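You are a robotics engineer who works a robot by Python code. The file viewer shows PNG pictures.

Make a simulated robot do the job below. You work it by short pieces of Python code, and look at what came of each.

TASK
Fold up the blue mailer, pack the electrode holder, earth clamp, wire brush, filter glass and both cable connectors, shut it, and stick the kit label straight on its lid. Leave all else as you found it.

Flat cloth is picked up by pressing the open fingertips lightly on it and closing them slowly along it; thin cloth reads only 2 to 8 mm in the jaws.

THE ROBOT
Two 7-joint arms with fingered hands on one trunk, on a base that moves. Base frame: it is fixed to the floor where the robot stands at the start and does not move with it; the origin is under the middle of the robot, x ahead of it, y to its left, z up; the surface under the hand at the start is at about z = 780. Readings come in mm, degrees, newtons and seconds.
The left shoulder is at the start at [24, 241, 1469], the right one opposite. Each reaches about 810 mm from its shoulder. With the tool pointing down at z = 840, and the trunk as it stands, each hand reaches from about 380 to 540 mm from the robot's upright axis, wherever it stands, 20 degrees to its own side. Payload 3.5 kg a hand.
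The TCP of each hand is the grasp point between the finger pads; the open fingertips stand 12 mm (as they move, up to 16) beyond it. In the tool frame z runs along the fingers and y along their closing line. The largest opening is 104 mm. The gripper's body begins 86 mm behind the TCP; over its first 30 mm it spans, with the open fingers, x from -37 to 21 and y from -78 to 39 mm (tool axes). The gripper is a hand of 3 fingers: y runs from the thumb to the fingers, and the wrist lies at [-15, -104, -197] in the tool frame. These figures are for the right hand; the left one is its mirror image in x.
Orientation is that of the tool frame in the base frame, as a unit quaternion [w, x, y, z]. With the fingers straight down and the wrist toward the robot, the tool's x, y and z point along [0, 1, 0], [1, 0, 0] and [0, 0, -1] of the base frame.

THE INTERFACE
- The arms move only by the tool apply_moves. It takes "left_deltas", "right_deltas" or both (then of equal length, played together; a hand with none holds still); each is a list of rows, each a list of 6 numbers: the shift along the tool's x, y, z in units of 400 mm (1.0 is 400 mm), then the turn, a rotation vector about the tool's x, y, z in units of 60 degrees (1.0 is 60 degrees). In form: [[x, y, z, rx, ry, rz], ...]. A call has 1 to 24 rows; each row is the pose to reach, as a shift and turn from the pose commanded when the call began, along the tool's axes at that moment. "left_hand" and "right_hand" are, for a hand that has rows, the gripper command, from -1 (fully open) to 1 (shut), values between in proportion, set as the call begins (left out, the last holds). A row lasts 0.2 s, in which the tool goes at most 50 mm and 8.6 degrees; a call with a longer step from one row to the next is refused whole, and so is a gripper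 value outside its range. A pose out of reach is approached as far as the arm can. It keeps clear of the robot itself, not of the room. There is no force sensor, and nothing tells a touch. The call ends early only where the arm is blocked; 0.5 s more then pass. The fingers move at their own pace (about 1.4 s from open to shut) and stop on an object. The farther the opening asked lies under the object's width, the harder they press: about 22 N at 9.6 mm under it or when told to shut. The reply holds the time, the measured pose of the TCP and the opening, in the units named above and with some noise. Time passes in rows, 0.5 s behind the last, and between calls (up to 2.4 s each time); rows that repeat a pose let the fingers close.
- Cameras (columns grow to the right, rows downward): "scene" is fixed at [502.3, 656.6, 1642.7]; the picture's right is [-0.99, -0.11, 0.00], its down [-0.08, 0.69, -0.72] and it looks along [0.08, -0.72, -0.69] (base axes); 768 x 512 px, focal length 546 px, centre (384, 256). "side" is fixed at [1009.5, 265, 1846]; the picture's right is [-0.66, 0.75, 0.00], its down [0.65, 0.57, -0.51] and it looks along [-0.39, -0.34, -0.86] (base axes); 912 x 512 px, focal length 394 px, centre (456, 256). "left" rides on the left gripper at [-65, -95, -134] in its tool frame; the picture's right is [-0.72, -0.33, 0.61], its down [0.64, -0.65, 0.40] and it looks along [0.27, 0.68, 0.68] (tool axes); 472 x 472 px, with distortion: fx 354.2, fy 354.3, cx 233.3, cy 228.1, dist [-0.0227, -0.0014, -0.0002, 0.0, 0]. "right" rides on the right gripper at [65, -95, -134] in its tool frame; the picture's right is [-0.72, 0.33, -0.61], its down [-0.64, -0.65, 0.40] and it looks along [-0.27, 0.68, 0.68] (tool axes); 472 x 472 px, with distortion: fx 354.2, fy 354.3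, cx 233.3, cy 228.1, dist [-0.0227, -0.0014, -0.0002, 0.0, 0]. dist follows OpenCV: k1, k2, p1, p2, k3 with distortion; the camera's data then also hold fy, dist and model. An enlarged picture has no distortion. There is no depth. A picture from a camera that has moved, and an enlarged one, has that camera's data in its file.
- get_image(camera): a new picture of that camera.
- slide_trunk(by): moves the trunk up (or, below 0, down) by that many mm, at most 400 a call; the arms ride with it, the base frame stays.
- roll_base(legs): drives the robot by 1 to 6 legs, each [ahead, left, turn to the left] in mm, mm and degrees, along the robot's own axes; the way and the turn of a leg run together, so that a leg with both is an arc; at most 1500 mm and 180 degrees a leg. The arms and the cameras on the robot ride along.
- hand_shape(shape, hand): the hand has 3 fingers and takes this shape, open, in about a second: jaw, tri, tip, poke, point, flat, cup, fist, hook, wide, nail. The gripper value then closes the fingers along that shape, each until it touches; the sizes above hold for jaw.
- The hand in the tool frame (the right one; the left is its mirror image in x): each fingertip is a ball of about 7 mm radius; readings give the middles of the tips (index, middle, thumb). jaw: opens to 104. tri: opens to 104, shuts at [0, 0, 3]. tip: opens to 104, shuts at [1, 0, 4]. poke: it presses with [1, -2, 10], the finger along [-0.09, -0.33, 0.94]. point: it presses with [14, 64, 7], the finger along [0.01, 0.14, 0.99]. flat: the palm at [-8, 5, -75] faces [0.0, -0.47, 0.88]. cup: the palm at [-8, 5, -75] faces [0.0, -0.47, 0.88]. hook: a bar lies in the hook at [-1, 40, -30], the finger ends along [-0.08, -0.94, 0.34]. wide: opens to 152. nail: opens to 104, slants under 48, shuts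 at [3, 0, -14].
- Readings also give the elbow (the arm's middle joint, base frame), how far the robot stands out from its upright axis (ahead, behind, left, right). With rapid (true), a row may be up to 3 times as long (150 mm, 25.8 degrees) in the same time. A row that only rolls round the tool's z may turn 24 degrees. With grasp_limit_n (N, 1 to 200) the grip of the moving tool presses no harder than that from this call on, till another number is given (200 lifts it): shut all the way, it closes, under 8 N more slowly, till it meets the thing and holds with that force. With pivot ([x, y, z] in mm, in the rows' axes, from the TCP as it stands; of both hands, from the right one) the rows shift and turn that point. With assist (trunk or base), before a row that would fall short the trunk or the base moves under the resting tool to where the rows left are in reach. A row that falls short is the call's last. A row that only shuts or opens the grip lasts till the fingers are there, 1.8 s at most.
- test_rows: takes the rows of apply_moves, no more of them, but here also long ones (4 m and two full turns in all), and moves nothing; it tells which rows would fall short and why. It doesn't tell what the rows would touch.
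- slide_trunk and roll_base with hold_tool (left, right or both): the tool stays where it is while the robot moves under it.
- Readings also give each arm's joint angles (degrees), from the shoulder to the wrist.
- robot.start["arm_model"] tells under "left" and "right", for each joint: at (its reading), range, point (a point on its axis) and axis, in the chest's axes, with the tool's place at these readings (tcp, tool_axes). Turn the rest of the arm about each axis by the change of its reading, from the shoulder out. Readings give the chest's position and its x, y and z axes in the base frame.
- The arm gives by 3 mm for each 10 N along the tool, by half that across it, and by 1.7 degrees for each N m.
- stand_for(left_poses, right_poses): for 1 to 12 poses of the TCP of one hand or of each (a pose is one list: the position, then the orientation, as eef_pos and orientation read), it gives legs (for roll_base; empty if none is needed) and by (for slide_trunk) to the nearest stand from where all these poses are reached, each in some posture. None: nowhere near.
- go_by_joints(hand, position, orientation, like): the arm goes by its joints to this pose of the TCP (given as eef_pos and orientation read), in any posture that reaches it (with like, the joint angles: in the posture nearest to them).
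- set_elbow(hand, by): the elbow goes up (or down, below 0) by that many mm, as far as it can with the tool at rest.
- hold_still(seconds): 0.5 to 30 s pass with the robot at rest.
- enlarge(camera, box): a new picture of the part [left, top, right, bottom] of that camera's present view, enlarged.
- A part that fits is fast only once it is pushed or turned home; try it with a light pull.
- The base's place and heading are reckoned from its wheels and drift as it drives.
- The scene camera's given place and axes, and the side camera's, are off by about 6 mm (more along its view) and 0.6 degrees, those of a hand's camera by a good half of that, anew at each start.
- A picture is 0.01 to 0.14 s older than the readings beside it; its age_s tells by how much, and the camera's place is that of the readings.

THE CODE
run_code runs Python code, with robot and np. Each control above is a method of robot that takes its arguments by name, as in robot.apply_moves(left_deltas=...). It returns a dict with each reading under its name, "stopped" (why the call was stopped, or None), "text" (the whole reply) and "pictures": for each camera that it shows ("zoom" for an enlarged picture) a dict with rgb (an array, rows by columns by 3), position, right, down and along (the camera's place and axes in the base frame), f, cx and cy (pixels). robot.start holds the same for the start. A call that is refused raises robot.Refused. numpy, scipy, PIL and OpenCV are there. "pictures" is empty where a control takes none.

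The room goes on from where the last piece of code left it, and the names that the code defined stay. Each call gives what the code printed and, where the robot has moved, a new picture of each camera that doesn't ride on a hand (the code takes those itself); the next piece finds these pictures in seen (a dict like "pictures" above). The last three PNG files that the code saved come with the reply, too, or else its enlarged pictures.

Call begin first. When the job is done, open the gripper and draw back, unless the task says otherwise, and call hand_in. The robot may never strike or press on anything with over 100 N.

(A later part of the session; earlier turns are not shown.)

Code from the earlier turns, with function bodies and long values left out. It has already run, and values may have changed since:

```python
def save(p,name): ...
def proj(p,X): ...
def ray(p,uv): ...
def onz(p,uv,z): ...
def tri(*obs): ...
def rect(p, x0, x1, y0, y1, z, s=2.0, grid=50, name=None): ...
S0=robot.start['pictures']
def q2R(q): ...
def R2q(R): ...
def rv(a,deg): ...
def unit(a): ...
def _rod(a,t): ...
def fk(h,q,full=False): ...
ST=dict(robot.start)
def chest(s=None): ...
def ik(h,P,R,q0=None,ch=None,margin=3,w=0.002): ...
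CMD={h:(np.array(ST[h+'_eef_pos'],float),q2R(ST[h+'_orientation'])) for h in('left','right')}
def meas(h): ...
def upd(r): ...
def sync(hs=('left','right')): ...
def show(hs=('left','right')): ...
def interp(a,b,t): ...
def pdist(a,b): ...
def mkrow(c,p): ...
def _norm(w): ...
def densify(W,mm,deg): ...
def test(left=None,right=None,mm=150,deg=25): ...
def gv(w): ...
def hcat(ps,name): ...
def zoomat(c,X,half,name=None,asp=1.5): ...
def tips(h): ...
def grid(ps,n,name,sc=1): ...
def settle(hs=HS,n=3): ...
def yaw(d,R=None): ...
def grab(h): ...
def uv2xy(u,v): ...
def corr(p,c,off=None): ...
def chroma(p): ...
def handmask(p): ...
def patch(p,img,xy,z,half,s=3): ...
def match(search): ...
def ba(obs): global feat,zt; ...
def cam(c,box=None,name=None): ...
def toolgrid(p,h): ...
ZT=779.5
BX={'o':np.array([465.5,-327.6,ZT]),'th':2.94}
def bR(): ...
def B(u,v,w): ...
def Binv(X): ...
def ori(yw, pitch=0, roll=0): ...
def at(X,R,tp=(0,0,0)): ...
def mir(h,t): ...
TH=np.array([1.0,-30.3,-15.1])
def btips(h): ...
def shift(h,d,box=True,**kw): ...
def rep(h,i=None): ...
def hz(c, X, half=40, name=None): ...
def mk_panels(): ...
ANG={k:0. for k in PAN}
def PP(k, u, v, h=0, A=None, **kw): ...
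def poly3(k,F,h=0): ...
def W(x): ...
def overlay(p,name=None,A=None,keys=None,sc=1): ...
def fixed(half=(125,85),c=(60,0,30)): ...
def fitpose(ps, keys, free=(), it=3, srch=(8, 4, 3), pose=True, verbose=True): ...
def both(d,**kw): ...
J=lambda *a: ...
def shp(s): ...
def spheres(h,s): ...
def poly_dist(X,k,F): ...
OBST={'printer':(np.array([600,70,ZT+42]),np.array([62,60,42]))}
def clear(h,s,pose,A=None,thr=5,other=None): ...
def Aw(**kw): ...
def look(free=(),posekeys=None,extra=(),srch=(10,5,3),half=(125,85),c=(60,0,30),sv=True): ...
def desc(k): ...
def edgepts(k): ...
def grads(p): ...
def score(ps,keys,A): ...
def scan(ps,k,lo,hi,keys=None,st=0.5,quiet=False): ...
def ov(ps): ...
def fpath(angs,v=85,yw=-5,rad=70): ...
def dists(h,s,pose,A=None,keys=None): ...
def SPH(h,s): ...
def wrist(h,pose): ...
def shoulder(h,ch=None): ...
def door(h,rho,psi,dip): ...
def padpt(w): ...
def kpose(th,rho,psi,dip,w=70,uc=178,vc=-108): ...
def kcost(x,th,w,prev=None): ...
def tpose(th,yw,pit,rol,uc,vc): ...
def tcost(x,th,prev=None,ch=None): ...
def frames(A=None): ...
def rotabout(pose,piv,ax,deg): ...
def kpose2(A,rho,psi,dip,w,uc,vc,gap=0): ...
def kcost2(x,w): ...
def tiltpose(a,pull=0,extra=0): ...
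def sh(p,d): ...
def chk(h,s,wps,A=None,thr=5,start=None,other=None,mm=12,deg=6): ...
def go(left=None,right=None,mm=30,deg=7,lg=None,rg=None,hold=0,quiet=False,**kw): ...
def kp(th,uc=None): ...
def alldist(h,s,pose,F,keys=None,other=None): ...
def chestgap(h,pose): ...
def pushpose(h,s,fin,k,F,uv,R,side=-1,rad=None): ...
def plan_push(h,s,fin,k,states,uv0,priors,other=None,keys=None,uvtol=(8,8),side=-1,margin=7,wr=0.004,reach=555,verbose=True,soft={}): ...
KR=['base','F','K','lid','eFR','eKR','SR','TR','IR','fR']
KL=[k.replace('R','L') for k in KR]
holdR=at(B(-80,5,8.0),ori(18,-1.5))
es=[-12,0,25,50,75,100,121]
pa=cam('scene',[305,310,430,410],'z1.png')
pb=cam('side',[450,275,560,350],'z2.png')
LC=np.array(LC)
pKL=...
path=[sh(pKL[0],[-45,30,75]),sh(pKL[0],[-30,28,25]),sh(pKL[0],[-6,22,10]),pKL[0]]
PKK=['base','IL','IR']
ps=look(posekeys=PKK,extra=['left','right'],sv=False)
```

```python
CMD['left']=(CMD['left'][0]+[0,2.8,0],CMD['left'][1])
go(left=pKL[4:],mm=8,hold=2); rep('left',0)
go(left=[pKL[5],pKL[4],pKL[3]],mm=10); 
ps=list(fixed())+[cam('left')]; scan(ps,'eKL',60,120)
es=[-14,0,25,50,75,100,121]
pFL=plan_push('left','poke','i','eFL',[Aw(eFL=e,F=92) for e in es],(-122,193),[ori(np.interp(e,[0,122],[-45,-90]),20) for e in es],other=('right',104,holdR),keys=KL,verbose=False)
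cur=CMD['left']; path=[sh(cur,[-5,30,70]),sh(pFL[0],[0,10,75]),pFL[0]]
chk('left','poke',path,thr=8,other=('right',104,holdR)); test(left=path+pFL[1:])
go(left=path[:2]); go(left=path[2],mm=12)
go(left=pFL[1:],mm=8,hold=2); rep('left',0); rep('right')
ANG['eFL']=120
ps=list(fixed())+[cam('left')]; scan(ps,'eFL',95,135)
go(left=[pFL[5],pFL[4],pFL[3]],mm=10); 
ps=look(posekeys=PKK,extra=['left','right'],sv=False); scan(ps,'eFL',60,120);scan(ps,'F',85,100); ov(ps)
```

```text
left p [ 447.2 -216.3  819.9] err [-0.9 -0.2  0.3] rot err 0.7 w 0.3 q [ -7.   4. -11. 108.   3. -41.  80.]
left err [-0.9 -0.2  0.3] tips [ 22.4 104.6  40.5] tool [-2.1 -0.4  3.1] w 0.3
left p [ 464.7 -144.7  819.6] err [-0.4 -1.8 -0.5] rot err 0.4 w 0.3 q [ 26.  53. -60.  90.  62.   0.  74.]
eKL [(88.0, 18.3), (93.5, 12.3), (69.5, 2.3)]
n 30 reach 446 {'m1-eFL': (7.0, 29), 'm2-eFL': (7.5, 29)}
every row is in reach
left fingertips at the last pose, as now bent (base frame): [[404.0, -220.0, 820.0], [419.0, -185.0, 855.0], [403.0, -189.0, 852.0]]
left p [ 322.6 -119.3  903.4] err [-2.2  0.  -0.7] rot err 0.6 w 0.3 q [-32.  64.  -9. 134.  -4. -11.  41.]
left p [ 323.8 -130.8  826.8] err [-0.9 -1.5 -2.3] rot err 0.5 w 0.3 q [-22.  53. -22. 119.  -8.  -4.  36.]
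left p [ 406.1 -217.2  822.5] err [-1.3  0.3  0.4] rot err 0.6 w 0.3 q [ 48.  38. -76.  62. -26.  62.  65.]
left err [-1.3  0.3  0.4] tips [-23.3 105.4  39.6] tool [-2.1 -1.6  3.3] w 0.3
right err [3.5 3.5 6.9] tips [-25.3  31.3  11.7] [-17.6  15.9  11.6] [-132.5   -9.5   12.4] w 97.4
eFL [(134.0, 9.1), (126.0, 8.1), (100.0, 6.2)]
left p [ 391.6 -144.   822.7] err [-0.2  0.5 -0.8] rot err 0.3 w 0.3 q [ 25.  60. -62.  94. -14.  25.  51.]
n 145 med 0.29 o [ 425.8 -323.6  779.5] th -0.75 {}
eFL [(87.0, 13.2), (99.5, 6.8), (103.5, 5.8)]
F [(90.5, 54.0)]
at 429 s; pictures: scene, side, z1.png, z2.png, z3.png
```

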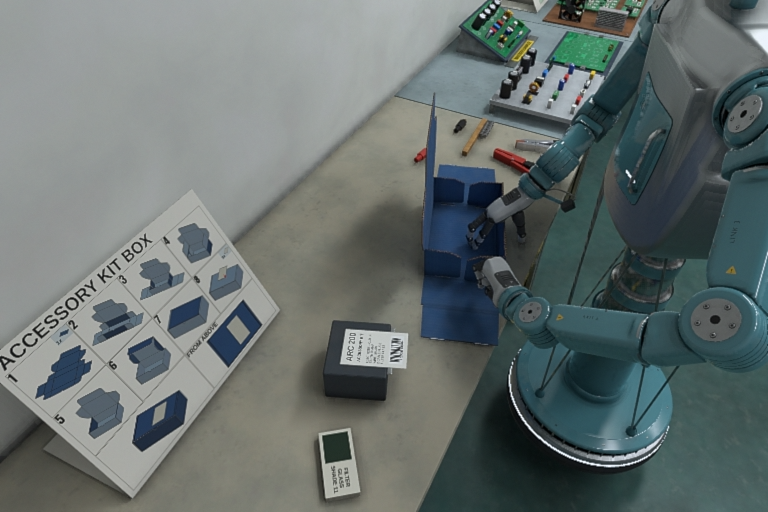

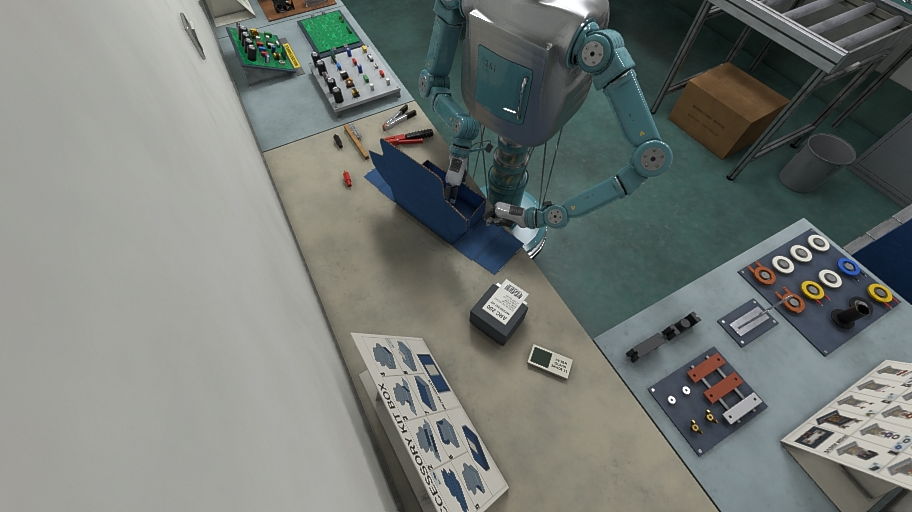

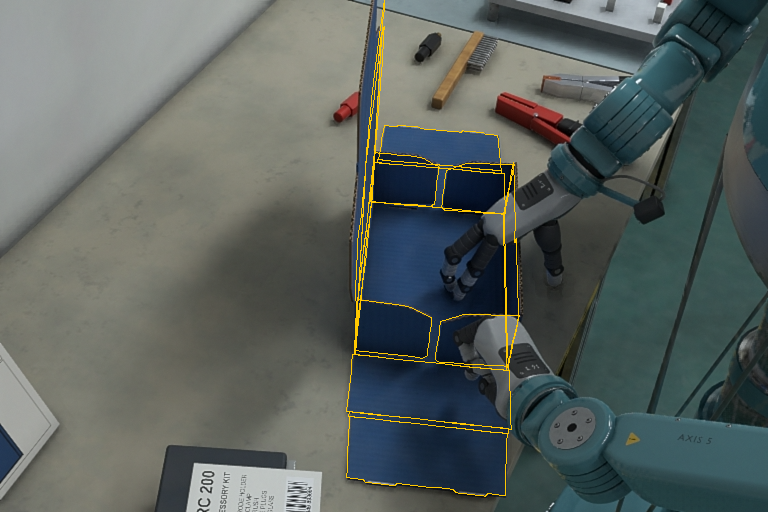

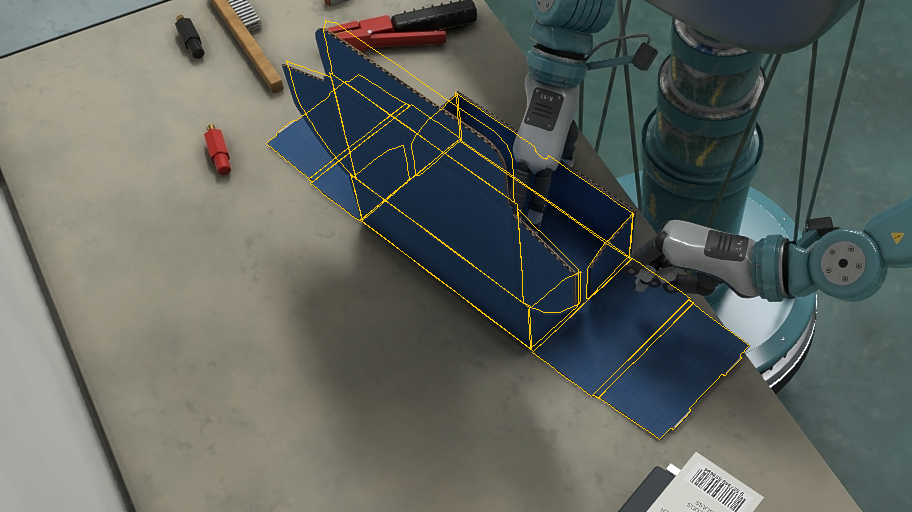

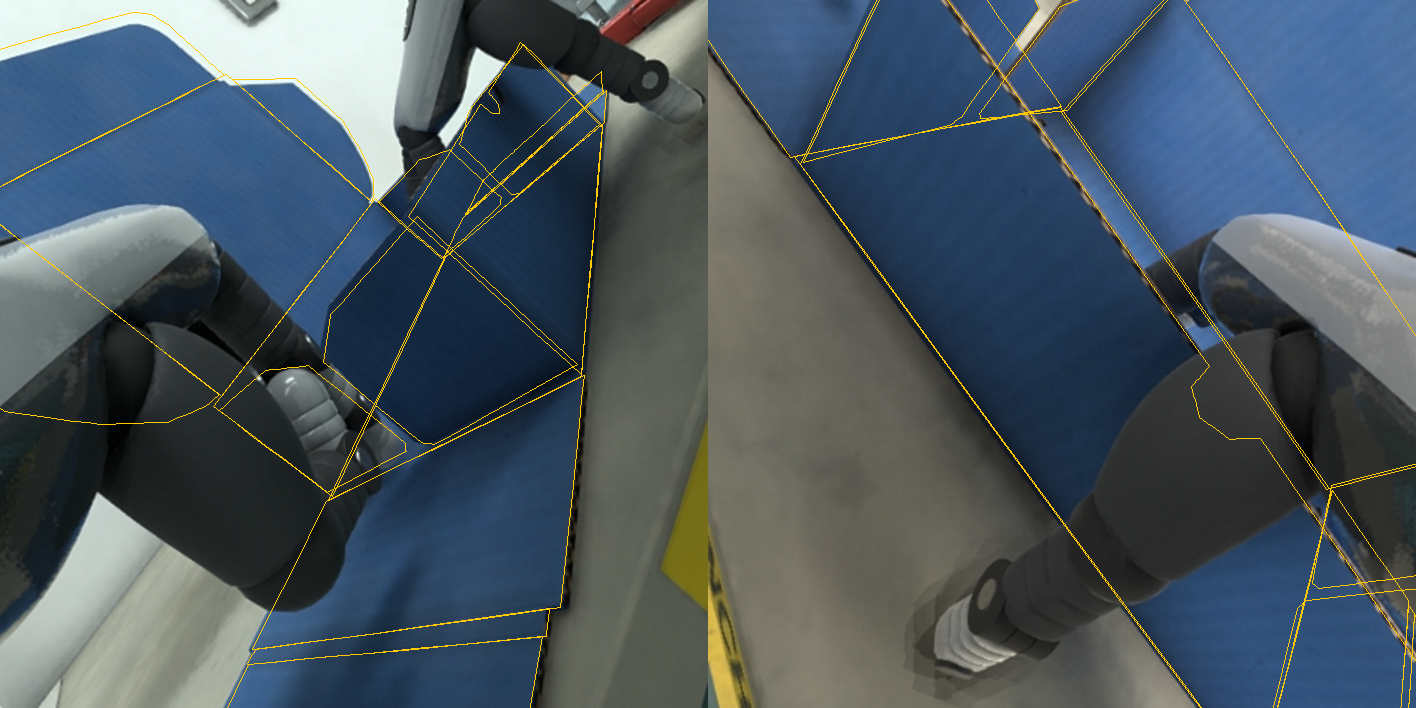

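```python
scan(ps,'K',80,95,keys=['K','lid','tuck','fL','fR']); scan(ps,'lid',-6,6)
qa=cam('scene',[405,105,585,195],'z1.png'); qb=cam('side',[325,95,445,190],'z2.png')
i1=rect(corr(S0['scene'],'scene'),120,600,-900,-560,ZT+12,s=2)
i2=rect(qa,120,600,-900,-560,ZT+12,s=2); i3=rect(qb,120,600,-900,-560,ZT+12,s=2)
hcat([np.array(i2),np.array(i3)],'z3.png')
```

```text
K [(87.0, 78.1), (95.0, 6.8)]
lid [(-0.5, 83.7)]
at 432 s; pictures: z1.png, z2.png, z3.png
```

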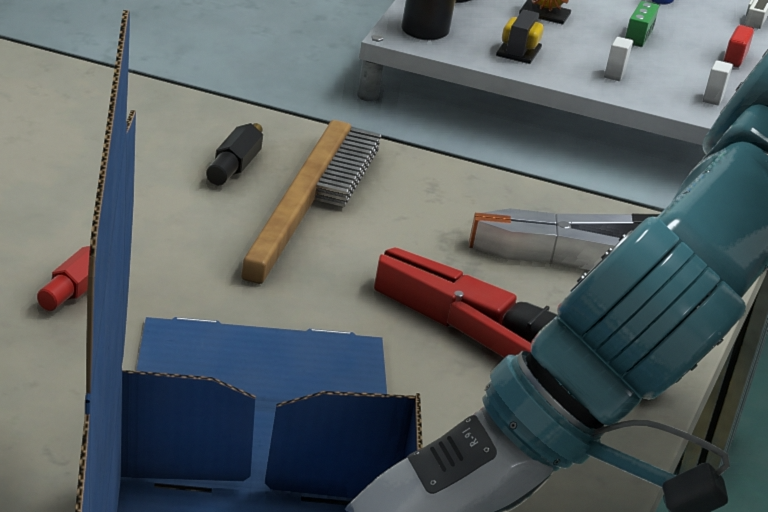

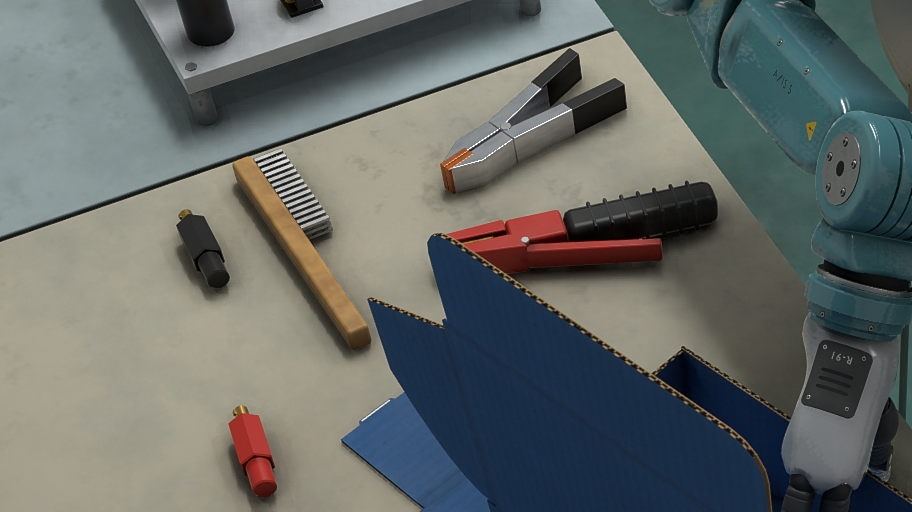

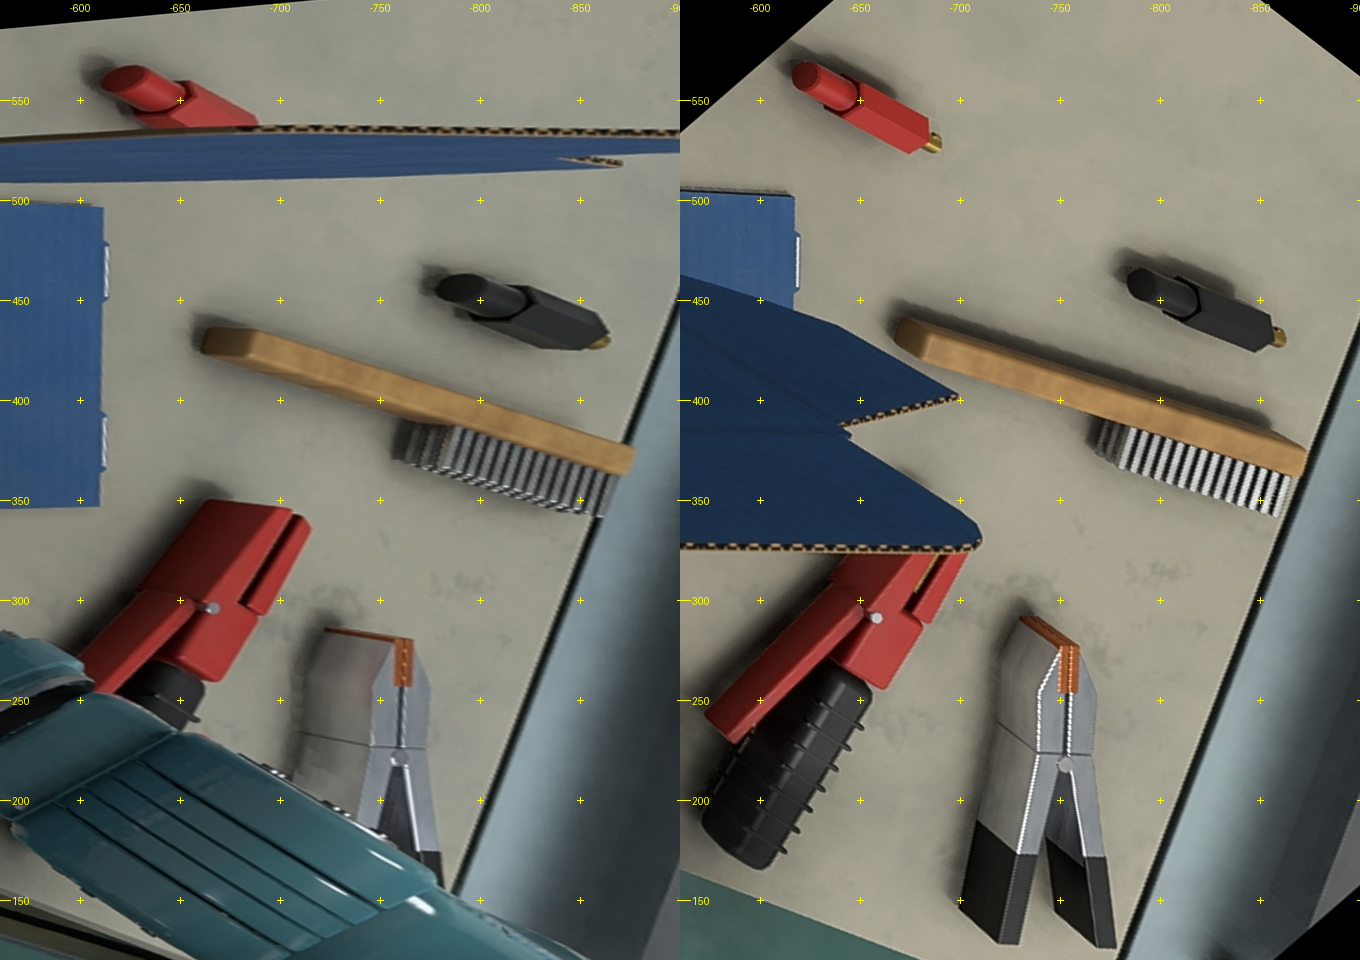

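```python
for k in('red','brush','holder'): OBST.pop(k)
def addseg(name,a,b,hw,hh,n):
    for i,t in enumerate(np.linspace(0,1,n)):
        c=np.array(a,float)*(1-t)+np.array(b,float)*t; OBST[name+str(i)]=(np.r_[c,ZT+hh/2],np.array([hw,hw,hh/2]))
addseg('red',(558,-632),(535,-678),14,21,2); addseg('brush',(425,-688),(385,-830),14,20,4); addseg('holder',(322,-672),(195,-595),25,32,4); OBST['clamp']=(np.array([212,-740,ZT+14]),np.array([78,35,14]))
go(left=sh(CMD['left'],[-10,25,40]),right=sh(CMD['right'],[0,0,20]),mm=8,quiet=True)
go(left=at(B(-70,220,150),ori(-25)),right=sh(CMD['right'],[0,0,100]),quiet=True)
go(right=at(B(-20,-290,150),ori(50,10)))
upd(robot.hand_shape(shape='jaw',hand='left')); upd(robot.hand_shape(shape='nail',hand='right')); go(lg=gv(36),rg=gv(46),hold=4,quiet=True)
print(ST['left_elbow'],ST['right_elbow'])
if ST['left_elbow'][2]>1080: upd(robot.set_elbow(hand='left',by=-120))
settle(n=2)
go(left=at(B(-82,35,125),ori(0)))
ps=look(posekeys=['base','IL','IR','SL','SR'],extra=['left'],sv=False); scan(ps,'F',80,100,keys=['F']); scan(ps,'K',80,95,keys=['K','lid','tuck','fL','fR'])
for k in('eFL','eFR','eKL','eKR'): scan(ps,k,75,105)
ov(ps)
```

```text
right p [ 403.4 -612.1  928.2] err [ 1.4  1.2 -1.3] rot err 0.4 w 96.9 q [ 16.  72. -29. 116.  84. -39. -24.]
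[146.8, 188.4, 1230.2] [80.4, -857.9, 1144.7]
left p [ 343.8 -288.2  904.3] err [-0.5 -0.7 -0.2] rot err 0.4 w 35.2 q [  24.   15.  -57.  129.   -8. -106.   56.]
n 198 med 0.42 o [ 425.7 -323.5  779.5] th -0.71 {}
F [(90.5, 31.4), (98.5, 6.8), (80.0, 2.0)]
K [(87.0, 57.8), (91.0, 11.5), (95.0, 5.7)]
eFL [(85.5, 9.5), (89.0, 8.9), (100.0, 5.4)]
eFR [(88.0, 10.8)]
eKL [(93.0, 8.8), (88.5, 8.6), (78.0, 3.8)]
eKR [(87.0, 17.2)]
at 452 s; pictures: scene, side, z1.png, z2.png, z3.png
```

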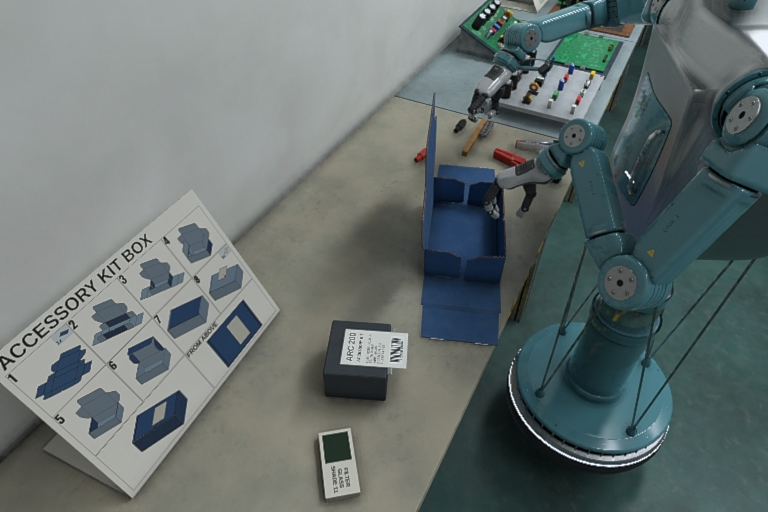

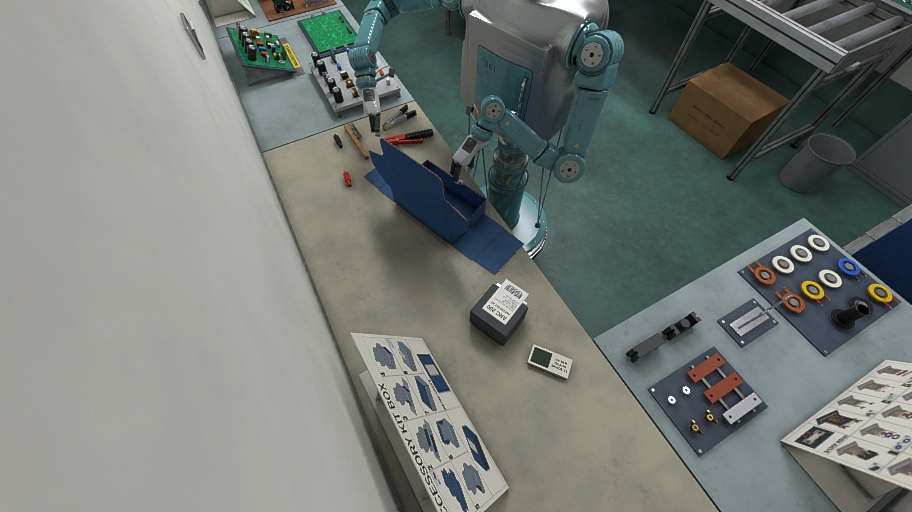

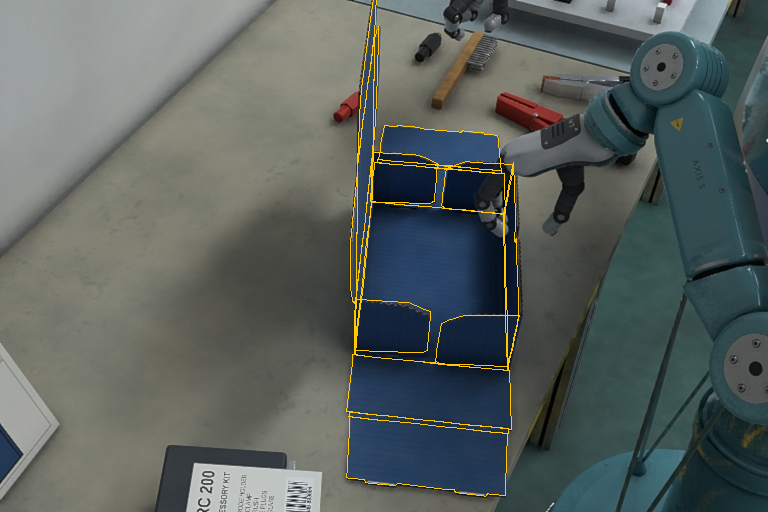

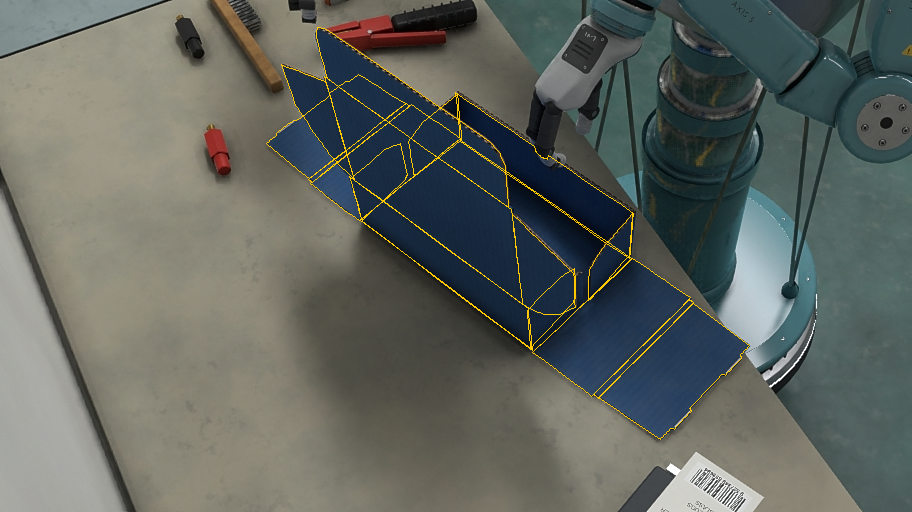

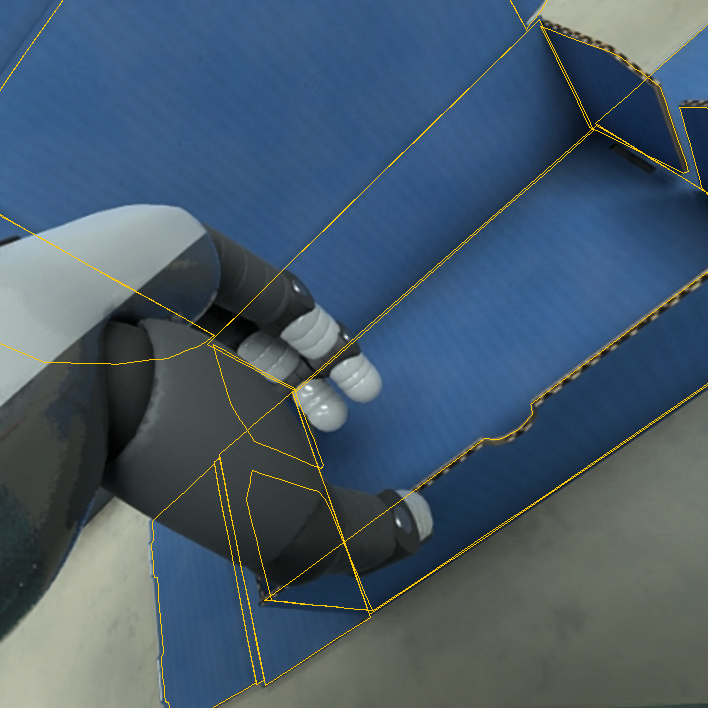

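```python
ANG.update(eFL=87,eKL=88,eFR=88,eKR=87)
pin=at(W(PP('F',-81.7-52,35)),ori(0,2),[0,0,3])
go(left=pin,mm=12,quiet=True); go(lg=1,hold=5,grasp_limit_n=15,quiet=True); rep('left')
pin0=CMD['left']; piv=B(83,0,0); axv=bR()@[0,1,0]
def tilt(a,d=(0,0,0),fr=0.7): 
    p=rotabout(pin0,piv,axv,a); return (p[0]+bR()@np.asarray(d,float),rv(axv,a*fr)@pin0[1])
go(left=[tilt(1.5),tilt(2,(6,45,0))]+[tilt(a,(6,45,0)) for a in(5,9,13,16)],mm=5,hold=2)
BX['o']=BX['o']+bR()@[6,35,0]; ANG.update(pitch=16,lift=0); BX['th']-=3
ps=list(fixed())
fitpose(ps,['IL','IR','SL','SR','lid','tuck','fL','fR','F'],free=['pitch','roll','K'],srch=(16,10,5,3)); ov(ps)
print(PP('IR',-15,-300,-1.5),PP('IR',-68,-300,-1.5))
```

```text
left err [ 1.3 -0.3  0.1] tips [-77.6  33.   53.1] [-75.2  45.9  52.9] [-89.4  37.1  53.3] w 0.0
left p [ 372.4 -243.9  878. ] err [-0.9 -1.1 -1.1] rot err 0.0 w 0.0 q [  27.   21.  -48.  122.   10. -101.   53.]
n 239 med 0.22 o [ 427.8 -283.2  779.5] th -6.33 {'pitch': np.float64(16.1), 'roll': np.float64(0.1), 'K': np.float64(85.0)}
[ -11.3 -300.    26.3] [ -62.3 -300.    41.1]
at 460 s; pictures: scene, side, z1.png, z2.png
```

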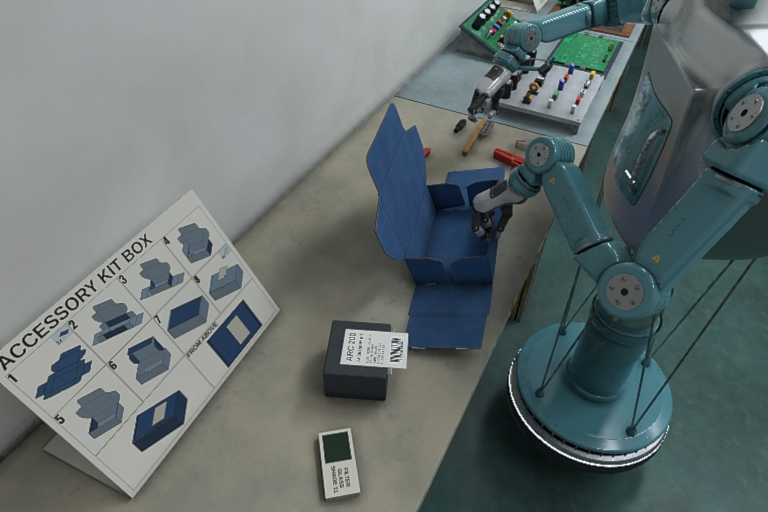

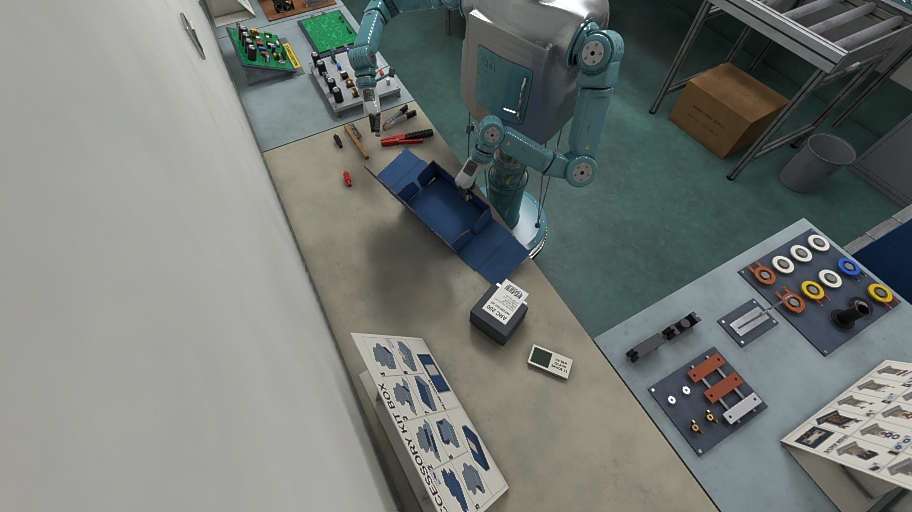

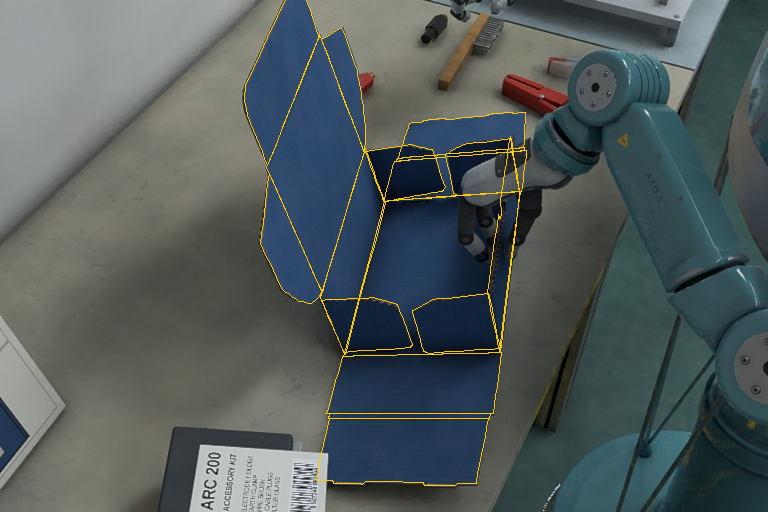

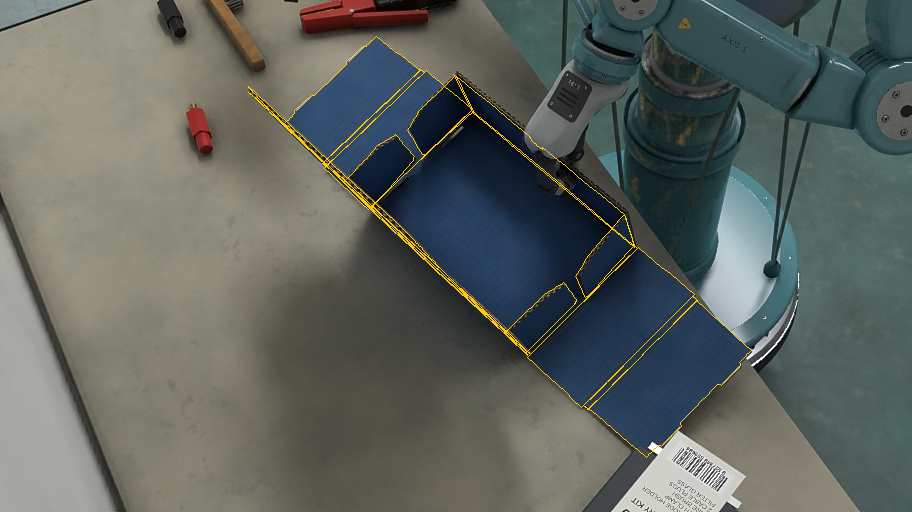

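```python
piv=B(83,0,0); axv=bR()@[0,1,0]; p=rotabout(CMD['left'],piv,axv,4); go(left=(p[0],rv(axv,2)@CMD['left'][1]),mm=4,hold=2)
ANG['pitch']=20
ps=list(fixed()); fitpose(ps,['IL','IR','SL','SR','lid','tuck','fL','fR','F'],free=['pitch','roll','K'],srch=(8,5,3))
e0=PP('IR',-12,-300,-1.5); print(e0)
Rh=ori(90,30)
hk=[at(B(e0[0],-325,110),Rh,TH),at(B(e0[0],-320,e0[2]-12),Rh,TH),at(B(e0[0],-288,e0[2]-12),Rh,TH)]
chk('right','nail',hk,thr=8); test(right=hk)
```

```text
left p [ 380.1 -243.5  889.4] err [-0.5  0.1  0.7] rot err 0.5 w 0.0 q [  29.   20.  -47.  120.   12. -104.   52.]
n 243 med 0.23 o [ 428.1 -282.8  779.5] th -6.20 {'pitch': np.float64(20.2), 'roll': np.float64(0.1), 'K': np.float64(83.9)}
[  -6.5 -300.    31.7]
n 18 reach 512 {'i3-IR': (5.8, 14), 't2-table': (4.9, 14), 't3-table': (5.4, 14), 't3-IR': (3.7, 16), 't2-IR': (6.8, 17)}
every row is in reach
right fingertips at the last pose, as now bent (base frame): [[395.0, -517.0, 829.0], [400.0, -564.0, 841.0], [389.0, -570.0, 799.0]]
at 462 s; pictures: scene, side, 459_zoom.png, 460_zoom.png
```

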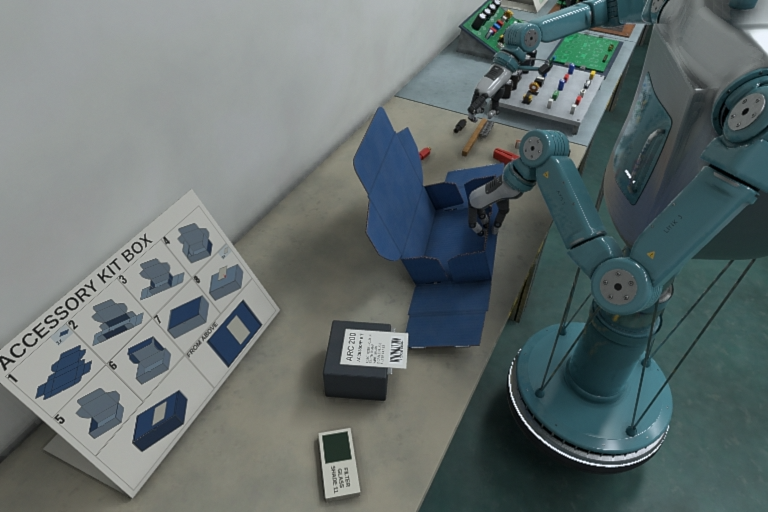

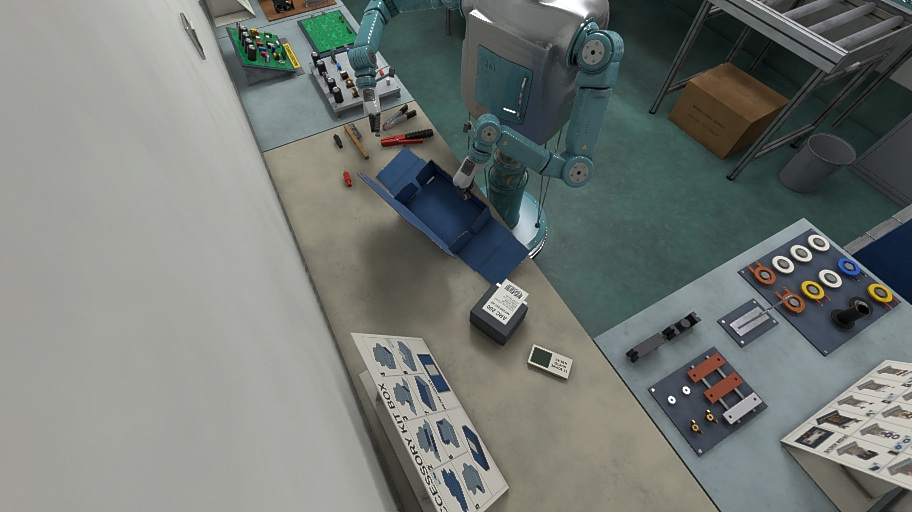

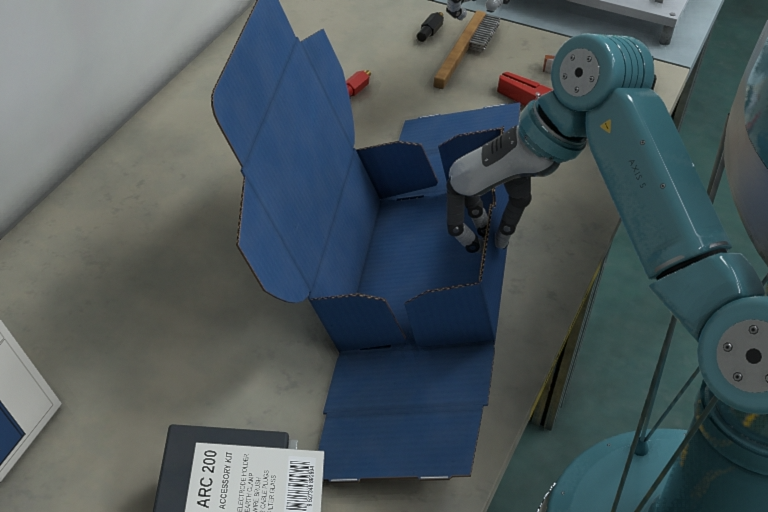

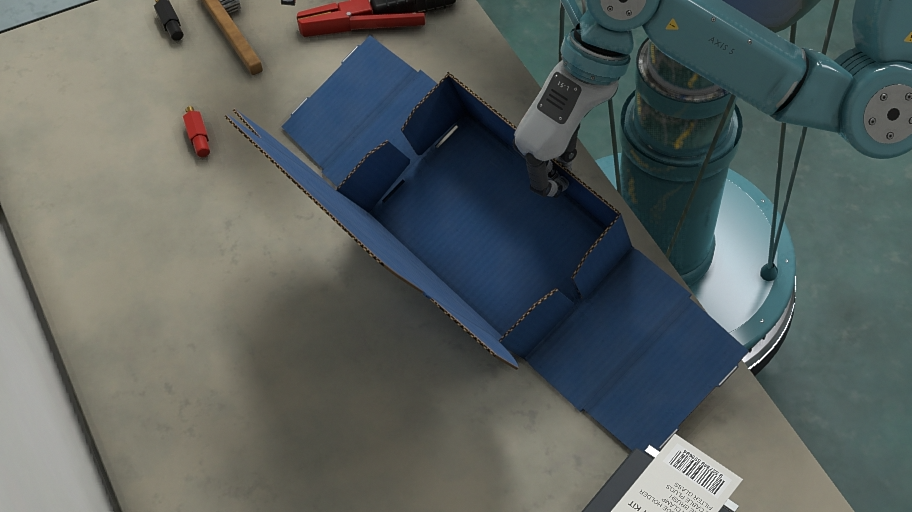

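```python
go(right=hk[0]); go(right=hk[1],mm=12,quiet=True); go(right=hk[2],mm=6); rep('right')
c1=cam('right')
cur=CMD['left']; piv=B(83,0,0); axv=bR()@[0,1,0]
pth=[]
for a in np.linspace(2,19.5,8):
    p=rotabout(cur,piv,axv,-a); pth.append((p[0],rv(axv,-a*0.66)@cur[1]))
go(left=pth,mm=5,hold=1); rep('left')
go(lg=gv(40),hold=4,quiet=True); shift('left',[0,0,70],mm=15)
ANG.update(pitch=0,roll=-1,lift=2,K=87,SR=7)
ps=list(fixed())+[cam('right')]; fitpose(ps[:2],['IL','IR','SL','SR','lid','tuck','fL','fR','F'],free=['pitch','roll','lift','K','SR','SL'],srch=(10,5,3)); ov(ps)
```

```text
right p [ 390.4 -573.2  893.4] err [-0.8 -1.5  1.8] rot err 0.4 w 45.8 q [ 20.  51. -25.  88. 120. -69. -89.]
right p [ 392.5 -536.3  802.7] err [-2.7 -1.4  1.4] rot err 0.4 w 45.8 q [  22.   39.  -31.   73.  115.  -68. -100.]
right err [-2.6 -1.6  1.4] tips [  -9.  -237.    49.9] [   1.3 -282.5   62.4] [  -9.2 -290.1   20.1] w 45.8
left p [ 351.8 -242.3  836.8] err [-0.2 -1.8 -0.8] rot err 0.4 w 0.0 q [ 17.  27. -55. 124.  -8. -87.  60.]
left err [ 0.  -1.8 -0.8] tips [-76.8  29.5  53.3] [-74.7  43.   53.5] [-88.5  33.4  54.5] w 0.0
n 209 med 0.22 o [ 427.2 -281.7  779.5] th -5.34 {'pitch': np.float64(0.3), 'roll': np.float64(-0.5), 'lift': np.float64(0.3), 'K': np.float64(87.4), 'SR': np.float64(8.2), 'SL': np.float64(1.2)}
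at 474 s; pictures: scene, side, z1.png, z2.png, z3.png
```

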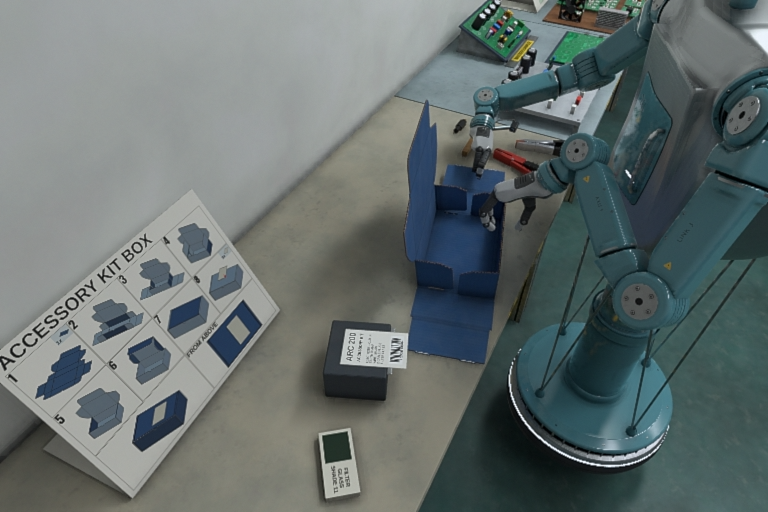

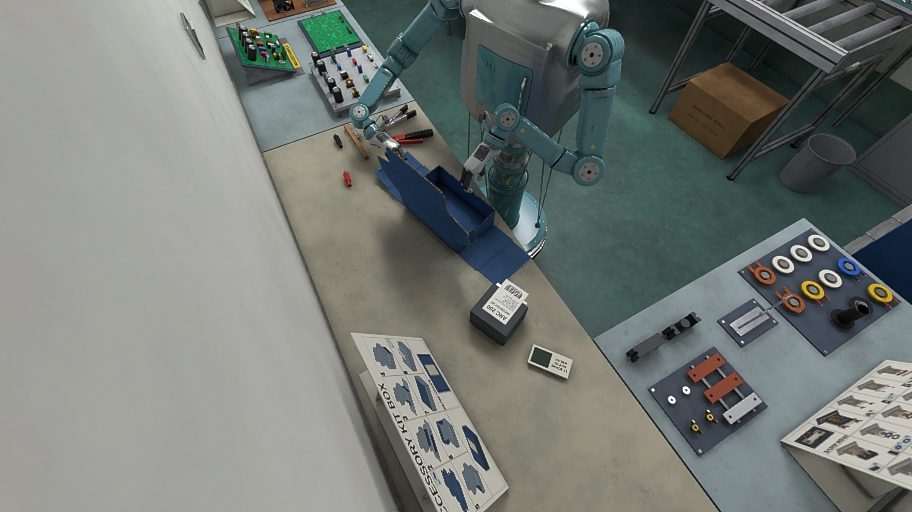

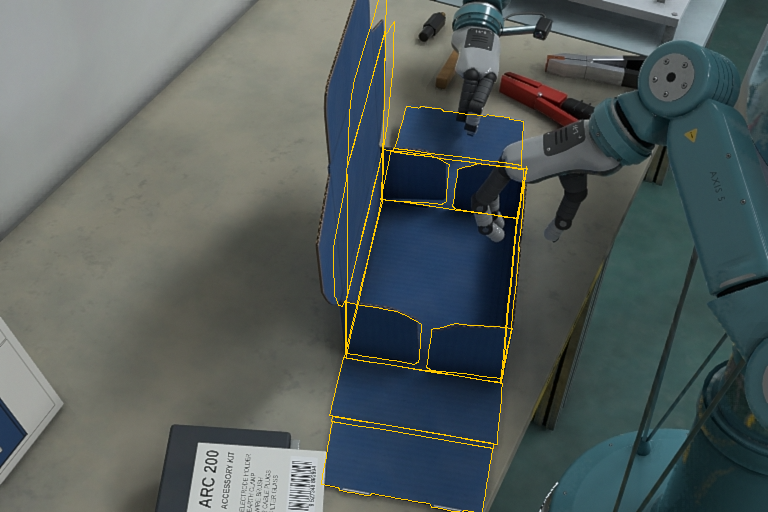

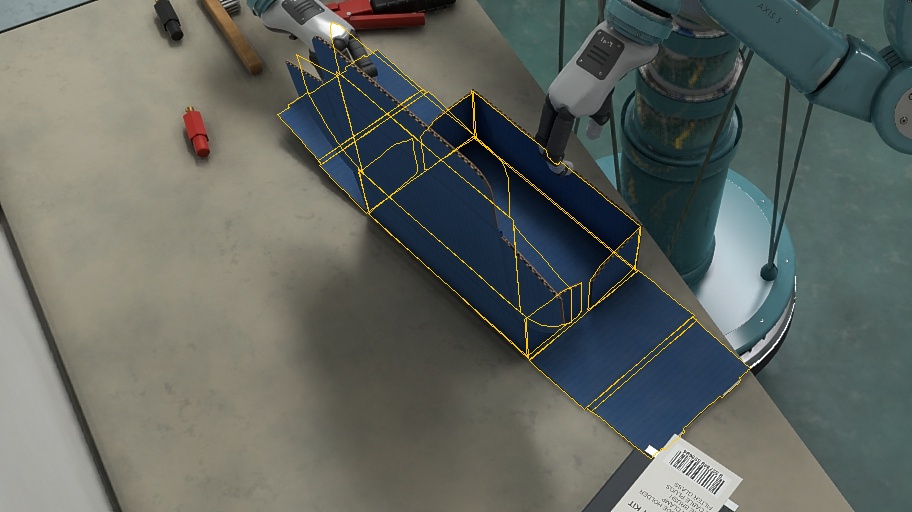

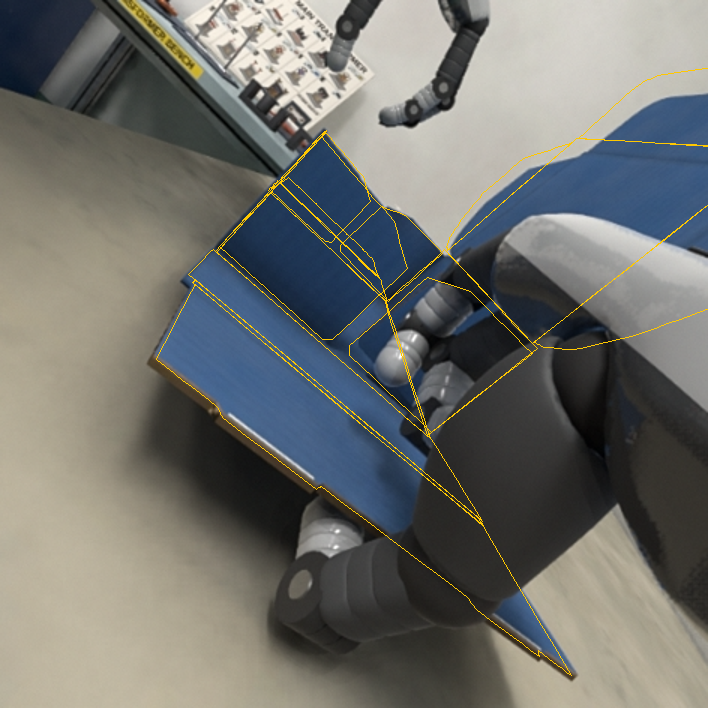

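```python
ANG.update(pitch=0,roll=0,lift=0,SL=0)
scan(ps,'K',75,95,keys=['K','lid','tuck','fL','fR']); scan(ps,'lid',-8,6)
holdL=at(B(-76,42,8.0),ori(-15,-1.5))
go(left=sh(holdL,[0,0,115]),lg=-1,quiet=True); go(left=sh(holdL,[0,0,16]),mm=12,quiet=True); go(left=holdL,mm=4); rep('left')
ps=look(posekeys=['base','IL','SL'],extra=['right'],sv=False); scan(ps,'SR',0,20); scan(ps,'K',75,95,keys=['K','lid','tuck','fL','fR']); ov(ps)
def side(n,al,ph,**kw): return Aw(**{'S'+n:al,'T'+n:ph/2,'I'+n:ph/2},**kw)
st=[(8,6),(18,20),(30,28),(45,28),(60,28),(75,28),(90,30),(90,50),(90,70),(90,90),(90,105)]
KRR=KR+['eFL','eKL']
p1=plan_push('right','nail','t','IR',[side('R',*s) for s in st],(-8,-287),[ori(90,np.interp(a+f,[14,75,120,200],[30,15,5,0])) for a,f in st],other=('left',104,holdL),keys=KR,uvtol=(6,2))
test(right=p1)
```

```text
K [(83.0, 65.5), (95.0, 12.9), (77.5, 6.6)]
lid [(0.0, 68.9)]
left p [ 357.6 -234.   794.1] err [ 2.2 -1.2  6.6] rot err 1.6 w 97.0 q [ 17.  33. -54. 117.   4. -67.  43.]
left err [ 2.3 -1.   6.6] tips [-19.   20.6  11.7] [-15.7  36.7  10.8] [-129.8   56.4   12.9] w 97.0
n 152 med 0.34 o [ 427.5 -283.6  779.5] th -5.14 {}
SR [(10.0, 37.7), (18.5, 18.2)]
K [(83.0, 74.4), (95.0, 12.4), (92.5, 12.0)]
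0 [-1.8  0.4  0.  -0.   0. ] c 0.0 wr [   9. -437.  147.] 502 {'t3-IR': 0.1}
1 [0. 0. 0. 0. 0.] c 0.0 wr [   8. -416.  199.] 465 {'t3-IR': 0.1}
2 [0. 0. 0. 0. 0.] c 0.0 wr [   8. -381.  245.] 435 {'t3-IR': 0.1}
3 [0. 0. 0. 0. 0.] c 0.0 wr [   8. -342.  281.] 415 {'t3-IR': 0.1}
4 [0. 0. 0. 0. 0.] c 0.0 wr [   8. -298.  306.] 405 {'t3-IR': 0.1}
5 [0. 0. 0. 0. 0.] c 0.0 wr [   8. -249.  322.] 405 {'t3-IR': 0.1}
6 [0. 0. 0. 0. 0.] c 0.0 wr [   8. -196.  326.] 417 {'t3-IR': 0.1}
7 [0. 0. 0. 0. 0.] c 0.0 wr [   8. -172.  315.] 429 {'t3-IR': 0.1}
8 [0. 0. 0. 0. 0.] c 0.0 wr [   8. -153.  299.] 443 {'t3-IR': 0.1}
9 [0. 0. 0. 0. 0.] c 0.0 wr [   8. -141.  278.] 456 {'t3-IR': 0.1}
10 [-5.6  1.  -1.6  0.1  0. ] c 0.2 wr [   8. -119.  267.] 469 {'t2-IR': 1.9, 't3-IR': 0.1}
every row is in reach
right fingertips at the last pose, as now bent (base frame): [[420.0, -287.0, 852.0], [427.0, -318.0, 888.0], [413.0, -347.0, 859.0]]
at 480 s; pictures: scene, side, z1.png, z2.png, z3.png
```

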